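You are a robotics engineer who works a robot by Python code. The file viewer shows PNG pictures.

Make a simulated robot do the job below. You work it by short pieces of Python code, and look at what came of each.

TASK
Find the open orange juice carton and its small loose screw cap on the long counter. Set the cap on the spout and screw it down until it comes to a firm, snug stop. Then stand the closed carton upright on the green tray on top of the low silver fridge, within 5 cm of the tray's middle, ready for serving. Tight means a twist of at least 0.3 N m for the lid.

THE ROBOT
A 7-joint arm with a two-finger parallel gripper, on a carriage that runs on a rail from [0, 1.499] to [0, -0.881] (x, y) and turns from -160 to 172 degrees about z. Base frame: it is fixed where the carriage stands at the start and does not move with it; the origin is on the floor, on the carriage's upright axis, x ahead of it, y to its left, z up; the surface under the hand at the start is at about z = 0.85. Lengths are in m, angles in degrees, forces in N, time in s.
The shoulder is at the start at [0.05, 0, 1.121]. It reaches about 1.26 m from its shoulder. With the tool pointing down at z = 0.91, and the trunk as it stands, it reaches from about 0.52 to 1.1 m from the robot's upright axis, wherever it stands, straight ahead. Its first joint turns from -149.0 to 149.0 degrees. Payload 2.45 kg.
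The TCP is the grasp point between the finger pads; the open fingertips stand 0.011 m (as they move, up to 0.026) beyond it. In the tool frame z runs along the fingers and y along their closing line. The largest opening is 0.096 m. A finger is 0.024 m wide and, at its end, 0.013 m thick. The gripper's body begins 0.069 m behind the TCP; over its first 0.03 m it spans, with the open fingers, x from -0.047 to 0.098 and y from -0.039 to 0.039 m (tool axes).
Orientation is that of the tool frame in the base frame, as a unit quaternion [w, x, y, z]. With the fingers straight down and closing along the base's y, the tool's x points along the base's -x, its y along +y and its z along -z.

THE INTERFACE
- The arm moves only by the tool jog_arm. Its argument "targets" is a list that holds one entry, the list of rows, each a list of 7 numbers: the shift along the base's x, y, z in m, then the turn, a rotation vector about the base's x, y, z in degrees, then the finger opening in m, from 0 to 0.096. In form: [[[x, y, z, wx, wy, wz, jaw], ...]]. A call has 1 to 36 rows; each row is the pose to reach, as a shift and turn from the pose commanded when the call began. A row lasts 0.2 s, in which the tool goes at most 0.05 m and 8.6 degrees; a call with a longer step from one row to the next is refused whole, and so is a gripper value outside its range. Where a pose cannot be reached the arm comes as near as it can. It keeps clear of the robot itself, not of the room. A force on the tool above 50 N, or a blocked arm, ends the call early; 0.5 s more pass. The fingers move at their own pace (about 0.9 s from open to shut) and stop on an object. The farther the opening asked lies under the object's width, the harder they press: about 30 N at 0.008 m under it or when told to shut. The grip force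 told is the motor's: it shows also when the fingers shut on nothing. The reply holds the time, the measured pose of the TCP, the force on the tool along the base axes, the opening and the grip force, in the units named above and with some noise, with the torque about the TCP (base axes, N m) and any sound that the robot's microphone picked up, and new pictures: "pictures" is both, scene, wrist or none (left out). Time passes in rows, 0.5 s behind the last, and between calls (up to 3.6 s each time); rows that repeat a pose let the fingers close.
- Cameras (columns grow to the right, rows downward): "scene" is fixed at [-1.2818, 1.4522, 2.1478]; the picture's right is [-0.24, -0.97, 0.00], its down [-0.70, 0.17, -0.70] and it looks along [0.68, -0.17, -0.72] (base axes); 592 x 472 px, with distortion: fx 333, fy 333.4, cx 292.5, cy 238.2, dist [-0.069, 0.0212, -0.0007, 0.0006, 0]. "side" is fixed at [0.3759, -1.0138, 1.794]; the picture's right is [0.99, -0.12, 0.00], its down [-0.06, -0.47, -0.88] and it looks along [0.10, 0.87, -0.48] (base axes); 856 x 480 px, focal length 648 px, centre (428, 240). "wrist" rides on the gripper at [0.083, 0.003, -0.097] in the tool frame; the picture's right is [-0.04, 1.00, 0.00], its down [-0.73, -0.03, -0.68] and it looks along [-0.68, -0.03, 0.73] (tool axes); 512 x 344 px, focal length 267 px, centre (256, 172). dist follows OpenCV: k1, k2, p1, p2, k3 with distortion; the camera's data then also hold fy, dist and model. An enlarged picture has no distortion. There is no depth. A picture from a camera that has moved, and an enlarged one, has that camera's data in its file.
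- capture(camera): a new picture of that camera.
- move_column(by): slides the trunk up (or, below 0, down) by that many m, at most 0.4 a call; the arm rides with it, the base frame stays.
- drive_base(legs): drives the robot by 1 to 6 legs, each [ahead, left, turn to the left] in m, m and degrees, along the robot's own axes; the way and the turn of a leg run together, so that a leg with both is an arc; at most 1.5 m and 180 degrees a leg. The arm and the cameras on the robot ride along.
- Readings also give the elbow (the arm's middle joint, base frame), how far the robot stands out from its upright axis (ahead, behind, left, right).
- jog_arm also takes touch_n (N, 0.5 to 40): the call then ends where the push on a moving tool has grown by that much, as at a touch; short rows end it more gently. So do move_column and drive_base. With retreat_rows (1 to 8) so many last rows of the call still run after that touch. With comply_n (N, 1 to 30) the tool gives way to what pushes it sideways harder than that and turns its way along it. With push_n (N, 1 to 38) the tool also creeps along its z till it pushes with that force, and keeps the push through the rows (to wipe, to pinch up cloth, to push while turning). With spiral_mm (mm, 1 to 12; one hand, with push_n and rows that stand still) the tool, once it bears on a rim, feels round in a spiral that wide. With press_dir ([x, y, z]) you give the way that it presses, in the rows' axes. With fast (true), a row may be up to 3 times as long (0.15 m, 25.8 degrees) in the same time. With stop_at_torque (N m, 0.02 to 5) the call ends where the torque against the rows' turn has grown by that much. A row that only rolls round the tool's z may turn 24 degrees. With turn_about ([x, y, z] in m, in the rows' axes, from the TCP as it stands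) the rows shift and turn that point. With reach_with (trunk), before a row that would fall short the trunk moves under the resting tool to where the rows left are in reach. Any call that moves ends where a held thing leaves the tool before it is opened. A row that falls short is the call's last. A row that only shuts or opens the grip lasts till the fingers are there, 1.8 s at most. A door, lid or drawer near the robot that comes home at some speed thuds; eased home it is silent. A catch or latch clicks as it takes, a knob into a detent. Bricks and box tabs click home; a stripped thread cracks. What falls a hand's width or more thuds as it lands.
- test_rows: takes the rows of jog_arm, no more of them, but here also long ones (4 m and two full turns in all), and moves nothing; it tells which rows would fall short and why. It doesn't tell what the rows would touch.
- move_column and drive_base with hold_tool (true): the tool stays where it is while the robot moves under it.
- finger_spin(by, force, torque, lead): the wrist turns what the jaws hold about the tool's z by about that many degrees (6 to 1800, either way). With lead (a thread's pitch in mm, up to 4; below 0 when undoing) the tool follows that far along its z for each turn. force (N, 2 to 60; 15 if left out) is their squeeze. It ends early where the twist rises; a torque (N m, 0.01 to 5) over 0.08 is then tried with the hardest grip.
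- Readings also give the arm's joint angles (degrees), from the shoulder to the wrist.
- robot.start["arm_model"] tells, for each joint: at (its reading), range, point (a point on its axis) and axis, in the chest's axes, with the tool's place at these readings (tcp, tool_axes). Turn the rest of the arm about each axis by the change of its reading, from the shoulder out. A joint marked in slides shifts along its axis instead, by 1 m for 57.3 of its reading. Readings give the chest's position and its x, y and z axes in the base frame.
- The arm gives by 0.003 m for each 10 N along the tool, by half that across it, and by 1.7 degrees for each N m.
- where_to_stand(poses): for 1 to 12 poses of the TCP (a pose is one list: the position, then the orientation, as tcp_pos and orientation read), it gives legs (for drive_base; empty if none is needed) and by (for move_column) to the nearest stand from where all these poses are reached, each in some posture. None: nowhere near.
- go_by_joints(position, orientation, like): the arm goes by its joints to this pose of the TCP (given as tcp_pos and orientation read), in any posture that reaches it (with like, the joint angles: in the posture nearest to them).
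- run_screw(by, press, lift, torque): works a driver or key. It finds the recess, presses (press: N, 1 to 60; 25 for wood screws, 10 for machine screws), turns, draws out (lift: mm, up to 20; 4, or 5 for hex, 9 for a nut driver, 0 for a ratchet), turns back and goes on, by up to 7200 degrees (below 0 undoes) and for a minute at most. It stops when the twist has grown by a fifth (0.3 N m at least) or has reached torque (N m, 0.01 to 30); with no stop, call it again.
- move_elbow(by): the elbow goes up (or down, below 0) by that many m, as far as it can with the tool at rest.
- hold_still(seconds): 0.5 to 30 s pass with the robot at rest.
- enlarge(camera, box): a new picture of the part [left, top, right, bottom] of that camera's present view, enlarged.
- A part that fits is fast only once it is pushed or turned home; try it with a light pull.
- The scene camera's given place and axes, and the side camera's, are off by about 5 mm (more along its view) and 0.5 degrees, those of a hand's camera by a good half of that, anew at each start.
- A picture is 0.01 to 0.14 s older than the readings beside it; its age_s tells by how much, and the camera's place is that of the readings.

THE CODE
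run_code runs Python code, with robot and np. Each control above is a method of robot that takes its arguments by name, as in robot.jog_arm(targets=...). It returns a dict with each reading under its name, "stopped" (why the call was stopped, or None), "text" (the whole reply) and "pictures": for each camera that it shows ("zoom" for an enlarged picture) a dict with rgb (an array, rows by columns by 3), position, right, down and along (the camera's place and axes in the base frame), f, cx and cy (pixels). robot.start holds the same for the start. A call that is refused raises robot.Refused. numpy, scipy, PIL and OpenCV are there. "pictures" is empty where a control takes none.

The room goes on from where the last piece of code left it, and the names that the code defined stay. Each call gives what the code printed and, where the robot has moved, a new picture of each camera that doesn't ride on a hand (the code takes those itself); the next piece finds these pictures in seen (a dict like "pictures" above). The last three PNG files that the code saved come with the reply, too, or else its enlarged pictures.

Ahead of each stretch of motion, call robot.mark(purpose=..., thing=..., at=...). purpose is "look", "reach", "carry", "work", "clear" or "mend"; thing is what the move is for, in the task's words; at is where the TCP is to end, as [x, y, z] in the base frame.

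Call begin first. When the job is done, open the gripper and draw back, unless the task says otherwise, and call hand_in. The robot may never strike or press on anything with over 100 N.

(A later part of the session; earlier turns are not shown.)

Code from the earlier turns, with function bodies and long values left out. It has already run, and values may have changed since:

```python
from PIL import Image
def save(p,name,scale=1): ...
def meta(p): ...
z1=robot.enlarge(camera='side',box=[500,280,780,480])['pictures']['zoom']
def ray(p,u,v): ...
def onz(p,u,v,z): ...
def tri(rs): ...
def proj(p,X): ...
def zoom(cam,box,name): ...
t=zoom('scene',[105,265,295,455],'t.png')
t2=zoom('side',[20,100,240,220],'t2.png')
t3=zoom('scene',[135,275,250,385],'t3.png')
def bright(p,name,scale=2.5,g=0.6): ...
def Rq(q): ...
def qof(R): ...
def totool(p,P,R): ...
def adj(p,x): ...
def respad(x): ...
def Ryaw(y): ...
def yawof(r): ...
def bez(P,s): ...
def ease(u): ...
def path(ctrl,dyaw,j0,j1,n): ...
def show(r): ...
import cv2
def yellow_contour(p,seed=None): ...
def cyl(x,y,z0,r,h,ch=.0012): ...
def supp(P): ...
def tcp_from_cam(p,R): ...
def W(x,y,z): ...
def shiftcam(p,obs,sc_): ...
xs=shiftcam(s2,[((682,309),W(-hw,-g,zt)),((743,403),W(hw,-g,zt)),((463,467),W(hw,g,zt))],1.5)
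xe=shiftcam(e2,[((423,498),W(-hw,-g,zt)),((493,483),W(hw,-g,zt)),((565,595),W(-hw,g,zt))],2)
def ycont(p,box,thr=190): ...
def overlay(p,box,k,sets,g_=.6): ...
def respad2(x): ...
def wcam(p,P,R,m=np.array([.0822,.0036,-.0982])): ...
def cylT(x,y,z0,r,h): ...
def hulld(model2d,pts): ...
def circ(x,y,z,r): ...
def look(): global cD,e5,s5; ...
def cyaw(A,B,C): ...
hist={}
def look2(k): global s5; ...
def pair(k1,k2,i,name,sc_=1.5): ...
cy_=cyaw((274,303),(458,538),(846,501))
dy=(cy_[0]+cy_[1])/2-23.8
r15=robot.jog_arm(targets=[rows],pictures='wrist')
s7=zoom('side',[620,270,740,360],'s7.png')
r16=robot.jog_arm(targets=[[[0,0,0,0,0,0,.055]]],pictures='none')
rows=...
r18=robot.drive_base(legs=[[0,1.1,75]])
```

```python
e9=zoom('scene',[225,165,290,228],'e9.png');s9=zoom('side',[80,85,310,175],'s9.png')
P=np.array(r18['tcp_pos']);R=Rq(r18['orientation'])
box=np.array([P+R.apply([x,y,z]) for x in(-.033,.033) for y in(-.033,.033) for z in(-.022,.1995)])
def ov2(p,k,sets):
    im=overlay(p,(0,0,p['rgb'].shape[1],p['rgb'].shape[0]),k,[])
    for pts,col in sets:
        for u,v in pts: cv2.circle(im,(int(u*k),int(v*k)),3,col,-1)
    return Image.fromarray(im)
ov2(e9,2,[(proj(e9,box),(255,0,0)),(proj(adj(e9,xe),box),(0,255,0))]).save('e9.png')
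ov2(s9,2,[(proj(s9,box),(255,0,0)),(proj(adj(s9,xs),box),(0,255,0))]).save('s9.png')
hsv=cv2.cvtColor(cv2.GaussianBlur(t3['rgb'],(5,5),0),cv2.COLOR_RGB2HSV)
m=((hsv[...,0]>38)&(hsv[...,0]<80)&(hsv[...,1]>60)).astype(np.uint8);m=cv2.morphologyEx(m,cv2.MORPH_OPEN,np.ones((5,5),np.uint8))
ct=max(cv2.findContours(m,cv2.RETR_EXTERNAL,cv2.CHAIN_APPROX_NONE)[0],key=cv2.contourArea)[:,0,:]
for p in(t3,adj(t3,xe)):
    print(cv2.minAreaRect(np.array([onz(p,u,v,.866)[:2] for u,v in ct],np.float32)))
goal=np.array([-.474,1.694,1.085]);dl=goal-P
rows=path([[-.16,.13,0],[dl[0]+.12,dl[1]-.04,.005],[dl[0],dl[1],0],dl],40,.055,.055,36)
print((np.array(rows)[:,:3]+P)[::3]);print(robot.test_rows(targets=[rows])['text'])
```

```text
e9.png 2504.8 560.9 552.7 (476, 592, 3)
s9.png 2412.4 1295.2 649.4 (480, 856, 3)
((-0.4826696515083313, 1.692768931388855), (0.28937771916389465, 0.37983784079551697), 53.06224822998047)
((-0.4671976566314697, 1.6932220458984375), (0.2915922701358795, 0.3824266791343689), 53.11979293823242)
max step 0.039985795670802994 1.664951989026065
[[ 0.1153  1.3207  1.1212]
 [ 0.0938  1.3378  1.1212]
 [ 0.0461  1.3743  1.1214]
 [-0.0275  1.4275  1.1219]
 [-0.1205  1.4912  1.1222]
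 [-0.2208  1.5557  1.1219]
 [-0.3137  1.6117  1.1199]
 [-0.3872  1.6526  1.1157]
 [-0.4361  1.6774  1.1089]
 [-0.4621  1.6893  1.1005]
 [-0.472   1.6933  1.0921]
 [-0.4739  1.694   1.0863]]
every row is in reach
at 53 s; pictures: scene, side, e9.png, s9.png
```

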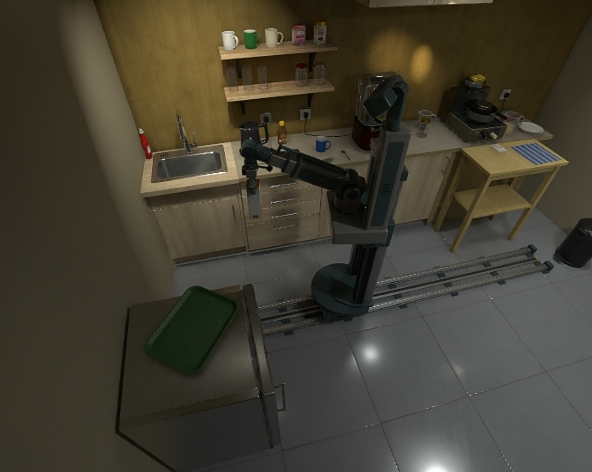

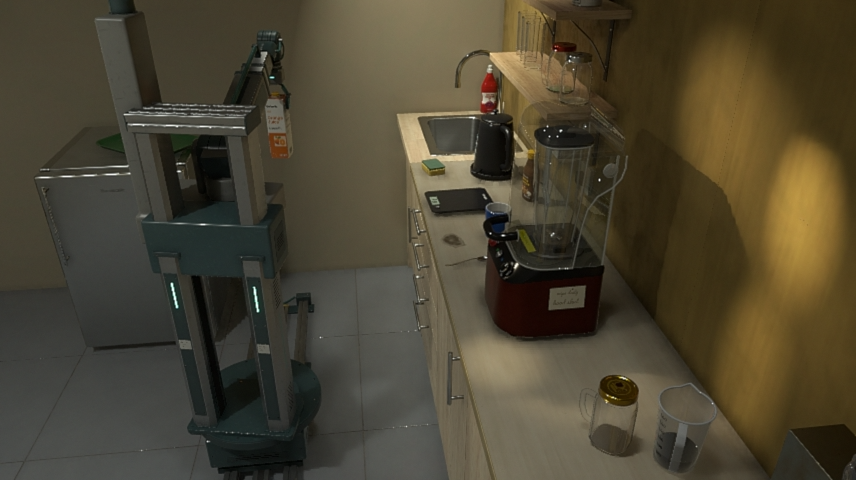

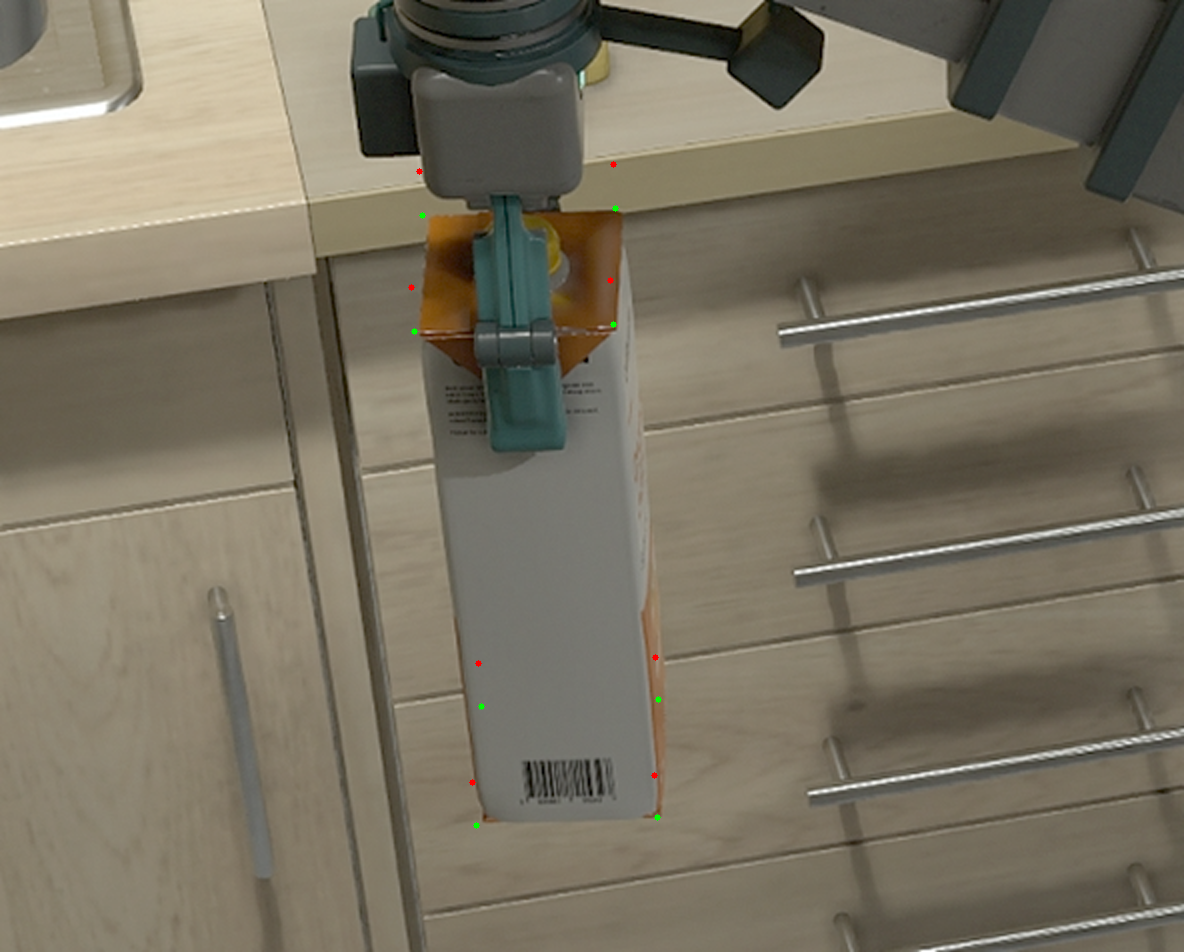

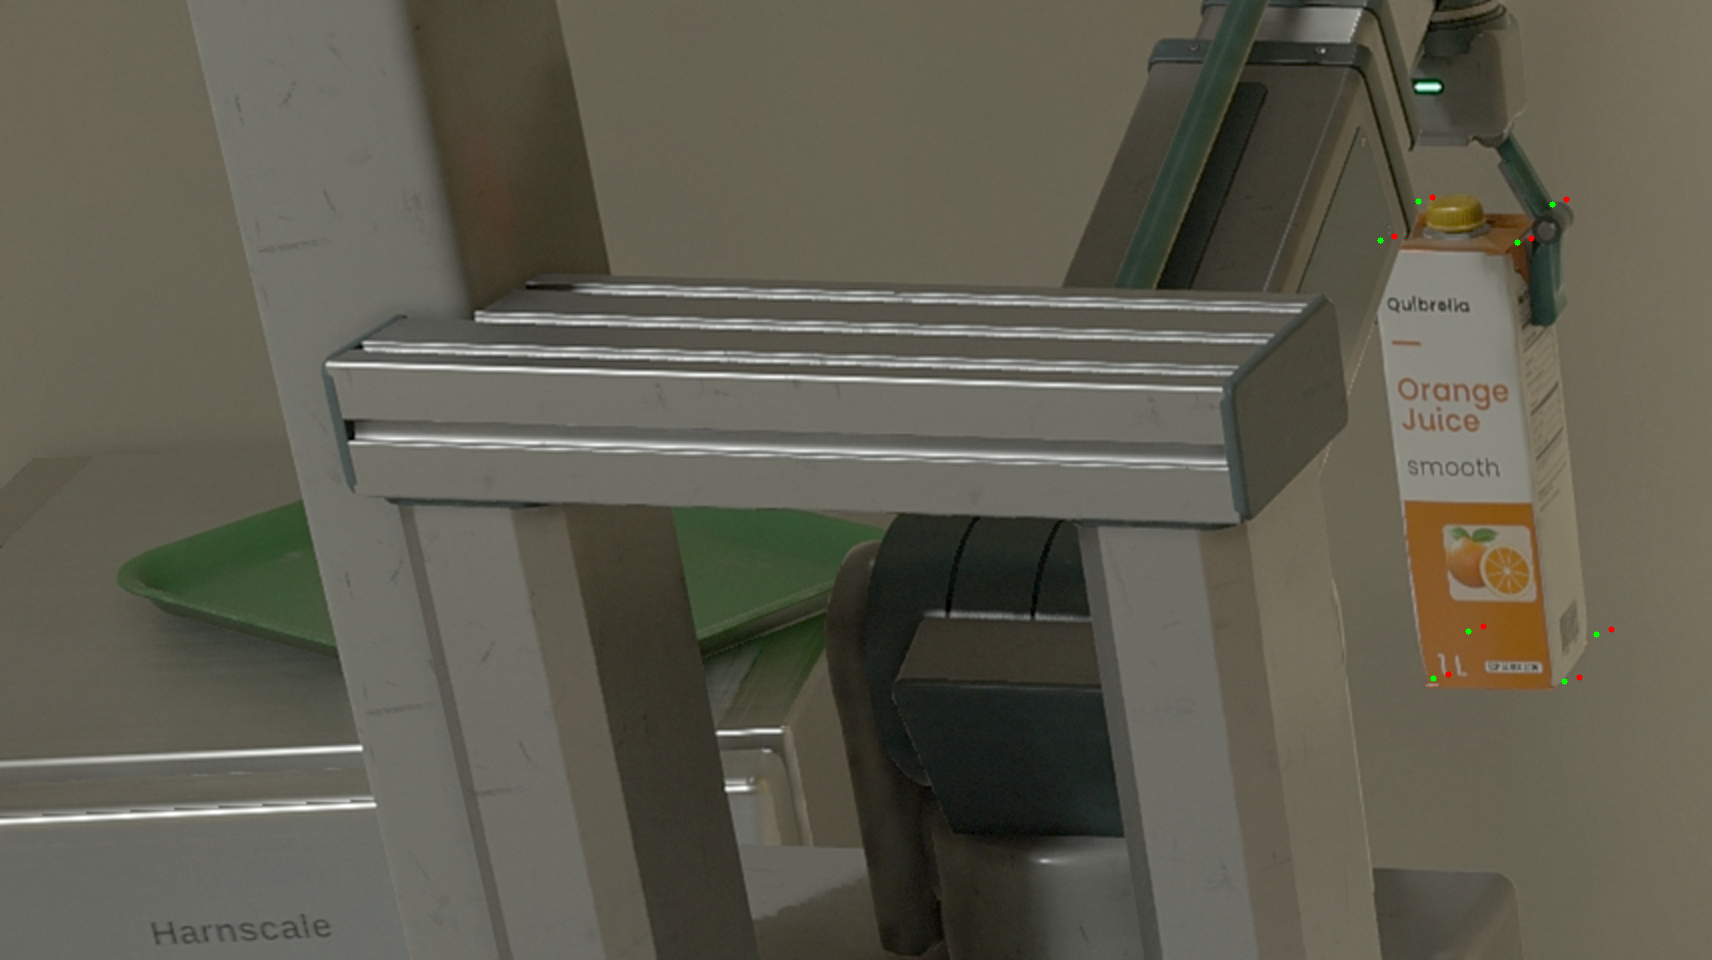

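```python
robot.mark(purpose='carry',thing='closed carton onto the middle of the green tray',at=[-.473,1.694,1.053])
goal=np.array([-.473,1.694,1.080]);dl=goal-P
rows=path([[-.16,.13,0],[dl[0]+.12,dl[1]-.04,.008],[dl[0],dl[1],0],dl],40,.055,.055,32)
r19=robot.jog_arm(targets=[rows],pictures='wrist');show(r19)
if r19['stopped'] is None and r19['force'][2]<-7:
    zs=[-.004,-.009,-.013]+list(-.013-.002*np.arange(1,17))
    r20=robot.jog_arm(targets=[[[0,0,float(z),0,0,0,.055] for z in zs]],touch_n=8,pictures='wrist');show(r20)
    bright(r20['pictures']['wrist'],'w.png',2,.6)
t4=zoom('scene',[115,255,260,385],'t4.png');bright(t4,'t4.png',2,.55)
```

```text
max step 0.04496892225471883 1.87255859375
time: 60.0
tcp_pos: [-0.4747, 1.6939, 1.0819]
orientation: [-0.002, 0.863, -0.504, 0.001]
force: [0.1, 1.1, -9.4]
torque: [-0.02, 0.0, -0.01]
finger_gap: 0.0682
finger_force: 30.0
joint angles: [-41.4, 100.3, 15.0, 16.2, -0.2, -100.2, -0.2]
elbow: [-0.4281, 1.605, 1.2803]
joints allow a turn about the tool's z of: [170.0, -170.0]
trunk travel left (down, up): [-0.626, 0.084]
robot x, y, heading: [-0.0013, 0.7811, 77.8]
stands out: [0.933, 1.856, 0.708, 0.511]
chest position: [0.0004, 0.7832, 1.121]
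chest axes: [[0.2094, 0.9778, -0.0007], [-0.9778, 0.2094, -0.0005], [-0.0004, 0.0008, 1.0]]
yaw/tilt [119.4296  -0.2147   0.1402]
time: 63.5
tcp_pos: [-0.4734, 1.6932, 1.0534]
orientation: [-0.002, 0.863, -0.504, 0.0]
force: [0.0, 0.0, -6.3]
torque: [-0.03, 0.07, 0.0]
finger_gap: 0.0682
finger_force: 30.7
joint angles: [-41.4, 98.6, 14.9, 16.1, -0.1, -98.5, -0.2]
elbow: [-0.4245, 1.6048, 1.2554]
joints allow a turn about the tool's z of: [170.0, -170.0]
trunk travel left (down, up): [-0.626, 0.084]
robot x, y, heading: [-0.0013, 0.7811, 77.8]
stands out: [0.933, 1.856, 0.706, 0.511]
chest position: [0.0005, 0.783, 1.121]
chest axes: [[0.2094, 0.9778, -0.0005], [-0.9778, 0.2094, -0.0004], [-0.0003, 0.0005, 1.0]]
stopped in row 15: the force on the tool changed by as much as was asked; the commanded pose now lies on the row's line, as far along as the tool got
yaw/tilt [119.4296  -0.1156   0.198 ]
t4.png 1177.7 677.6 -59.6 (476, 592, 3)
at 63 s; pictures: scene, side, w.png, t4.png
```

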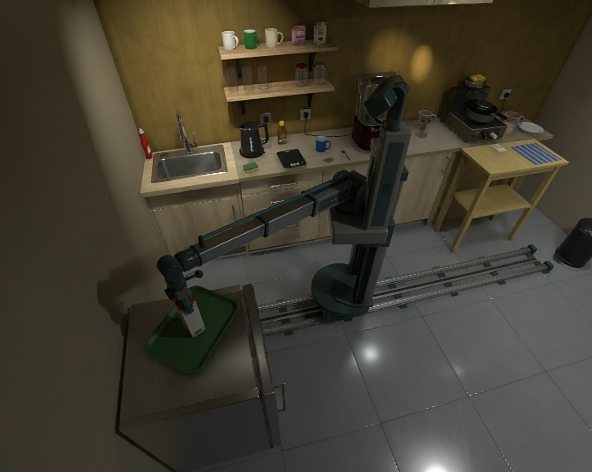

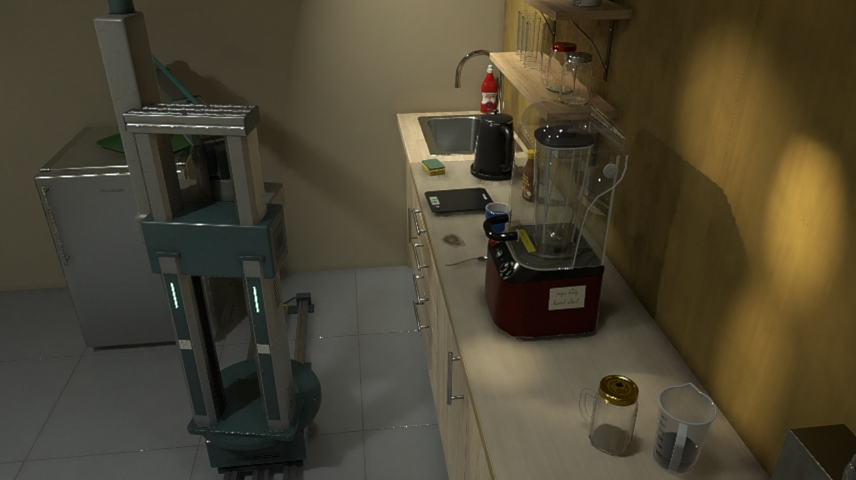

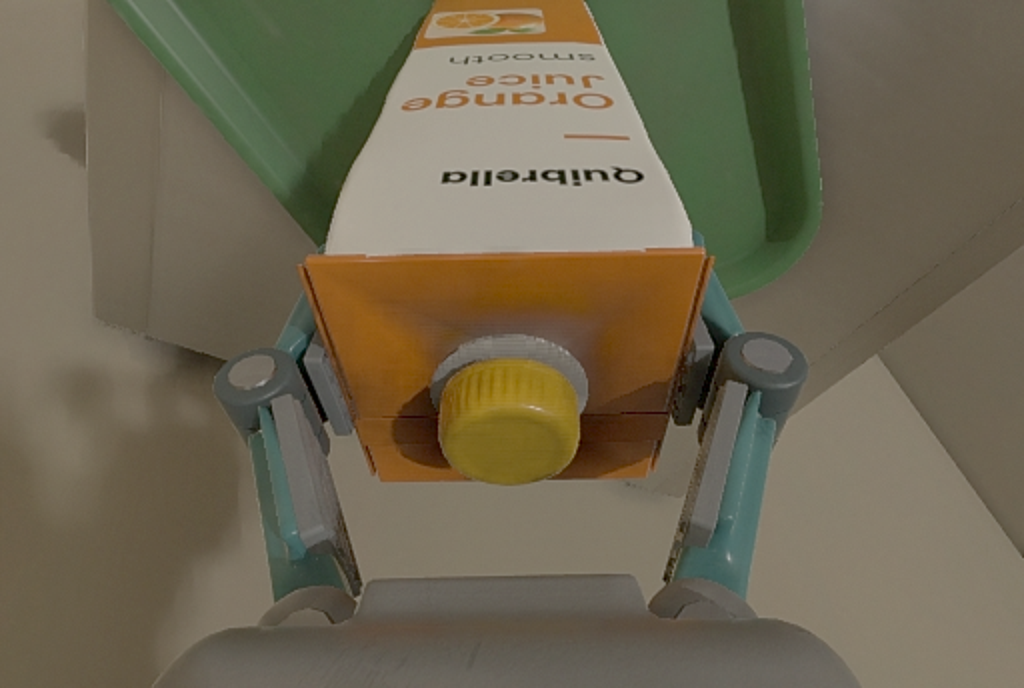

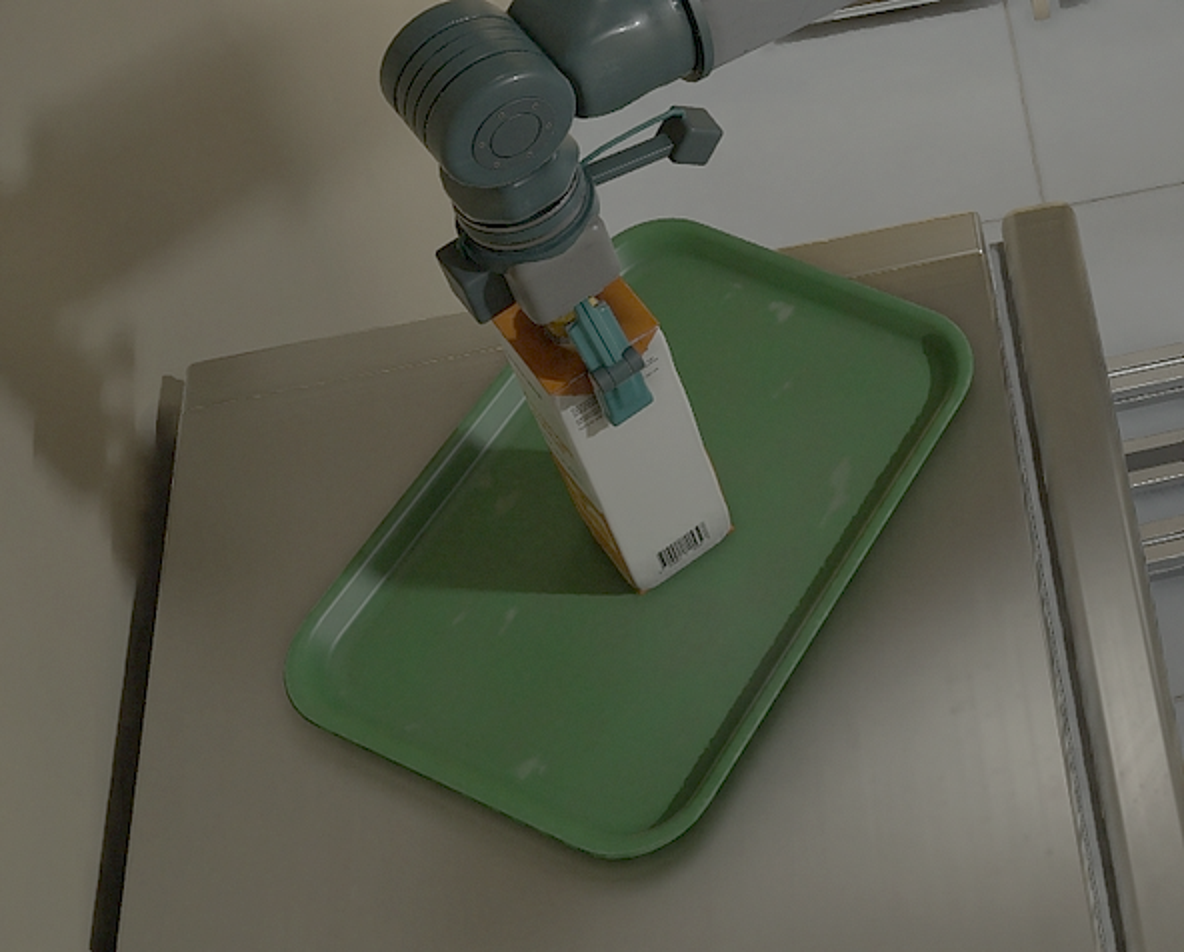

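```python
robot.mark(purpose='clear',thing='closed carton on the green tray',at=[-.40,1.563,1.21])
rows=[[0,0,-.0022,0,0,0,.055],[0,0,-.0022,0,0,0,.096]]
rows+=path([[0,0,.09],[0,0,.15],[.074,-.13,.16]],0,.096,.096,12)
r21=robot.jog_arm(targets=[rows],pictures='wrist');show(r21)
wE=r21['pictures']['wrist'];bright(wE,'w.png',2,.6)
t5=zoom('scene',[115,255,260,385],'t5.png');bright(t5,'t5.png',2,.55)
z3=zoom('side',[500,280,780,480],'z3.png');bright({'rgb':np.vstack([z1['rgb'],z3['rgb']])},'z3.png',1,.7)
t5a=adj(t5,xe)
hsv=cv2.cvtColor(cv2.GaussianBlur(t5['rgb'],(5,5),0),cv2.COLOR_RGB2HSV)
m=((hsv[...,0]>38)&(hsv[...,0]<75)&(hsv[...,1]>60)).astype(np.uint8);m=cv2.morphologyEx(m,cv2.MORPH_OPEN,np.ones((5,5),np.uint8))
ct=max(cv2.findContours(m,cv2.RETR_EXTERNAL,cv2.CHAIN_APPROX_NONE)[0],key=cv2.contourArea)[:,0,:]
print('tray',cv2.minAreaRect(np.array([onz(t5a,u,v,.873)[:2] for u,v in ct],np.float32)))
A_,B_=onz(t5a,641/2,594/2,.854),onz(t5a,734/2,529/2,.854);e_=(B_-A_)/np.linalg.norm(B_-A_)
print('carton base',(A_+B_)/2+.033*np.array([-e_[1],e_[0],0]))
```

```text
max step 0.030488244825911438 0.0
time: 67.9
tcp_pos: [-0.399, 1.564, 1.2117]
orientation: [-0.001, 0.863, -0.504, 0.001]
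force: [-0.1, 0.4, 0.3]
torque: [0.01, 0.0, -0.02]
finger_gap: 0.0958
finger_force: 0.1
joint angles: [-41.3, 110.1, 11.9, 13.0, -0.1, -110.1, -0.3]
elbow: [-0.3543, 1.4808, 1.394]
joints allow a turn about the tool's z of: [170.0, -170.0]
trunk travel left (down, up): [-0.626, 0.084]
robot x, y, heading: [-0.0013, 0.7811, 77.8]
stands out: [0.933, 1.856, 0.611, 0.511]
chest position: [-0.0003, 0.7812, 1.1199]
chest axes: [[0.2094, 0.9778, 0.0], [-0.9778, 0.2094, -0.0001], [-0.0001, 0.0, 1.0]]
yaw/tilt [119.4294  -0.1568   0.0412]
t5.png 1177.7 677.6 -59.6 (476, 592, 3)
z3.png 1555.7 -80.8 -96.0 (480, 856, 3)
tray ((-0.47202640771865845, 1.6914390325546265), (0.29113930463790894, 0.38062041997909546), 53.07304000854492)
carton base [-0.4726  1.6909  0.854 ]
at 68 s; pictures: scene, side, w.png, t5.png, z3.png
```

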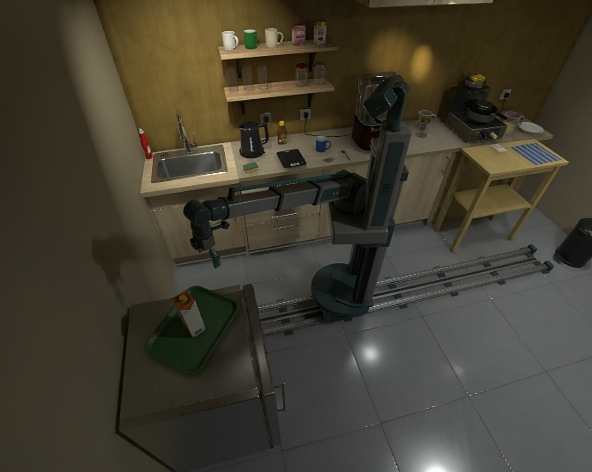

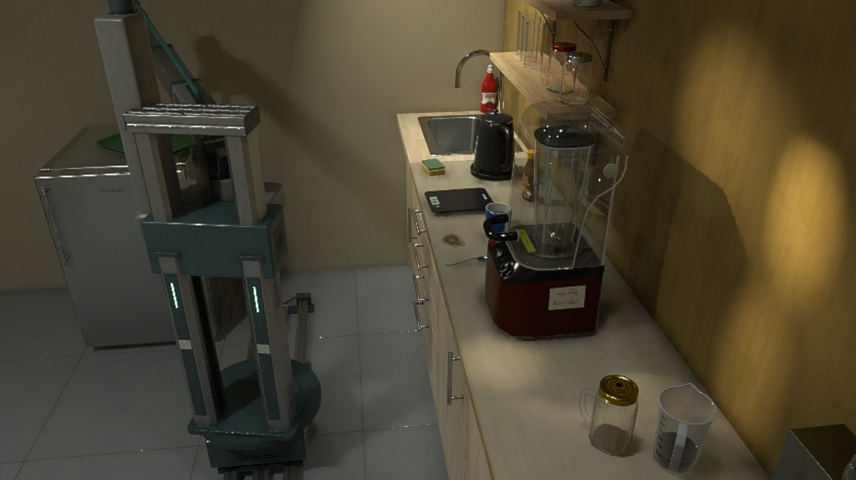

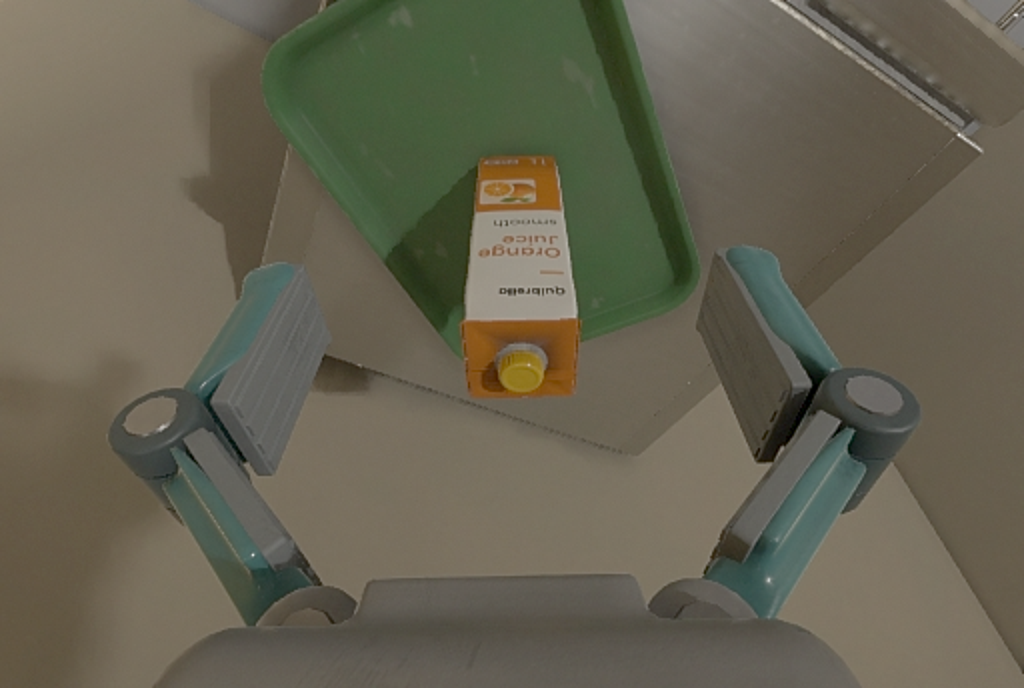

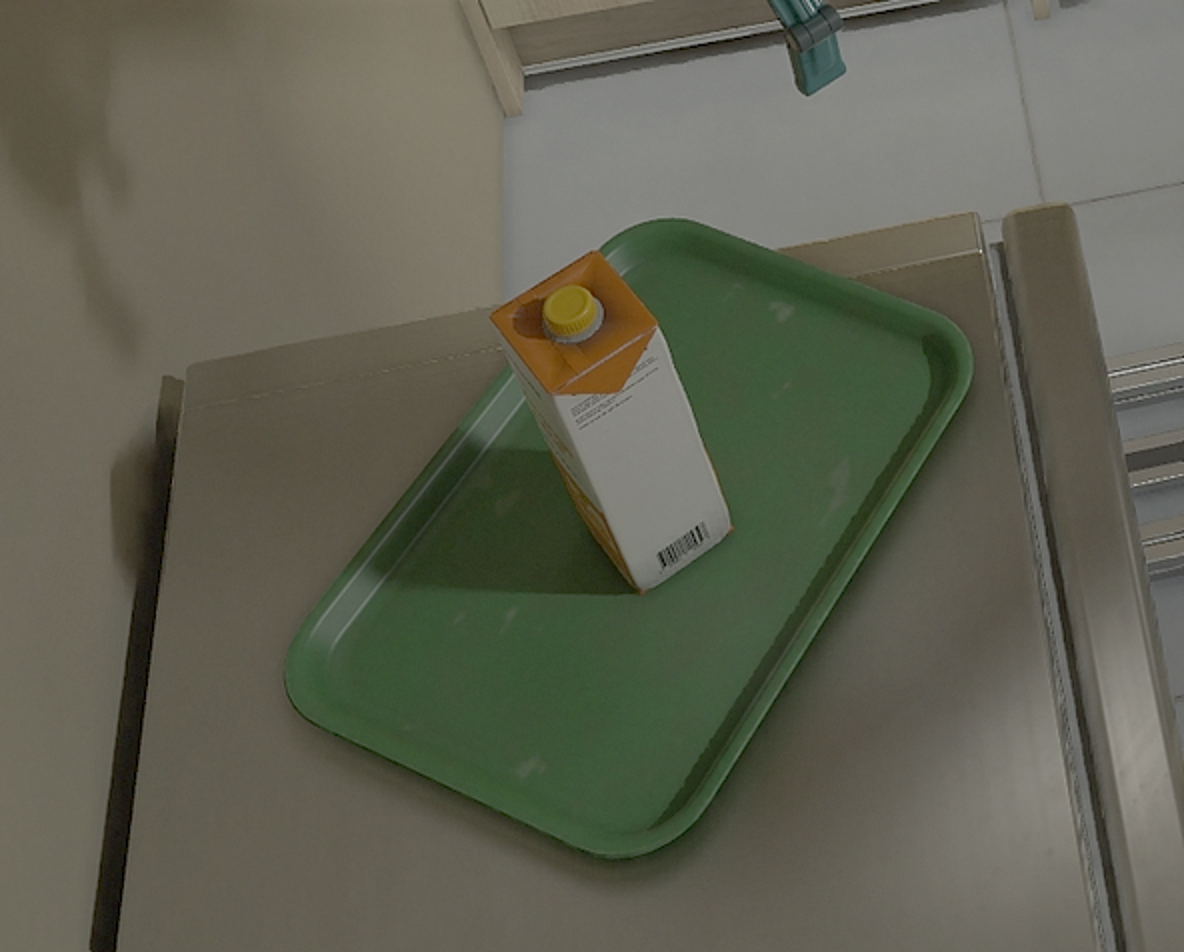

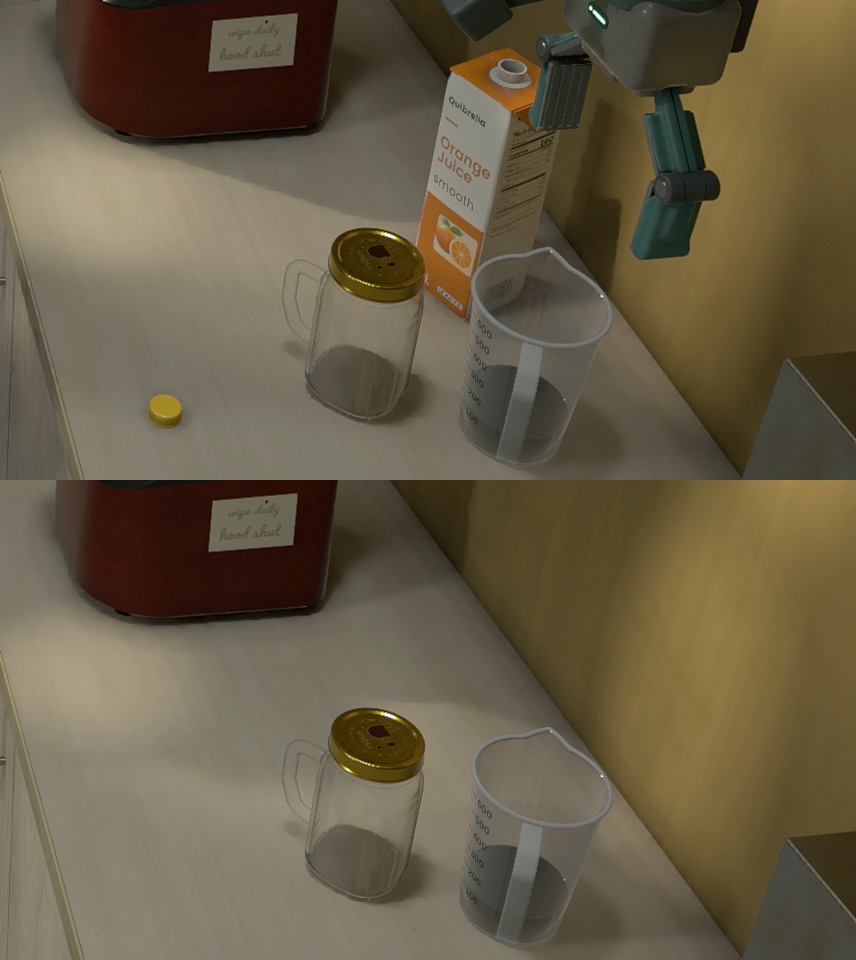

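Request:
hand_in()

```text
Handed in.
```

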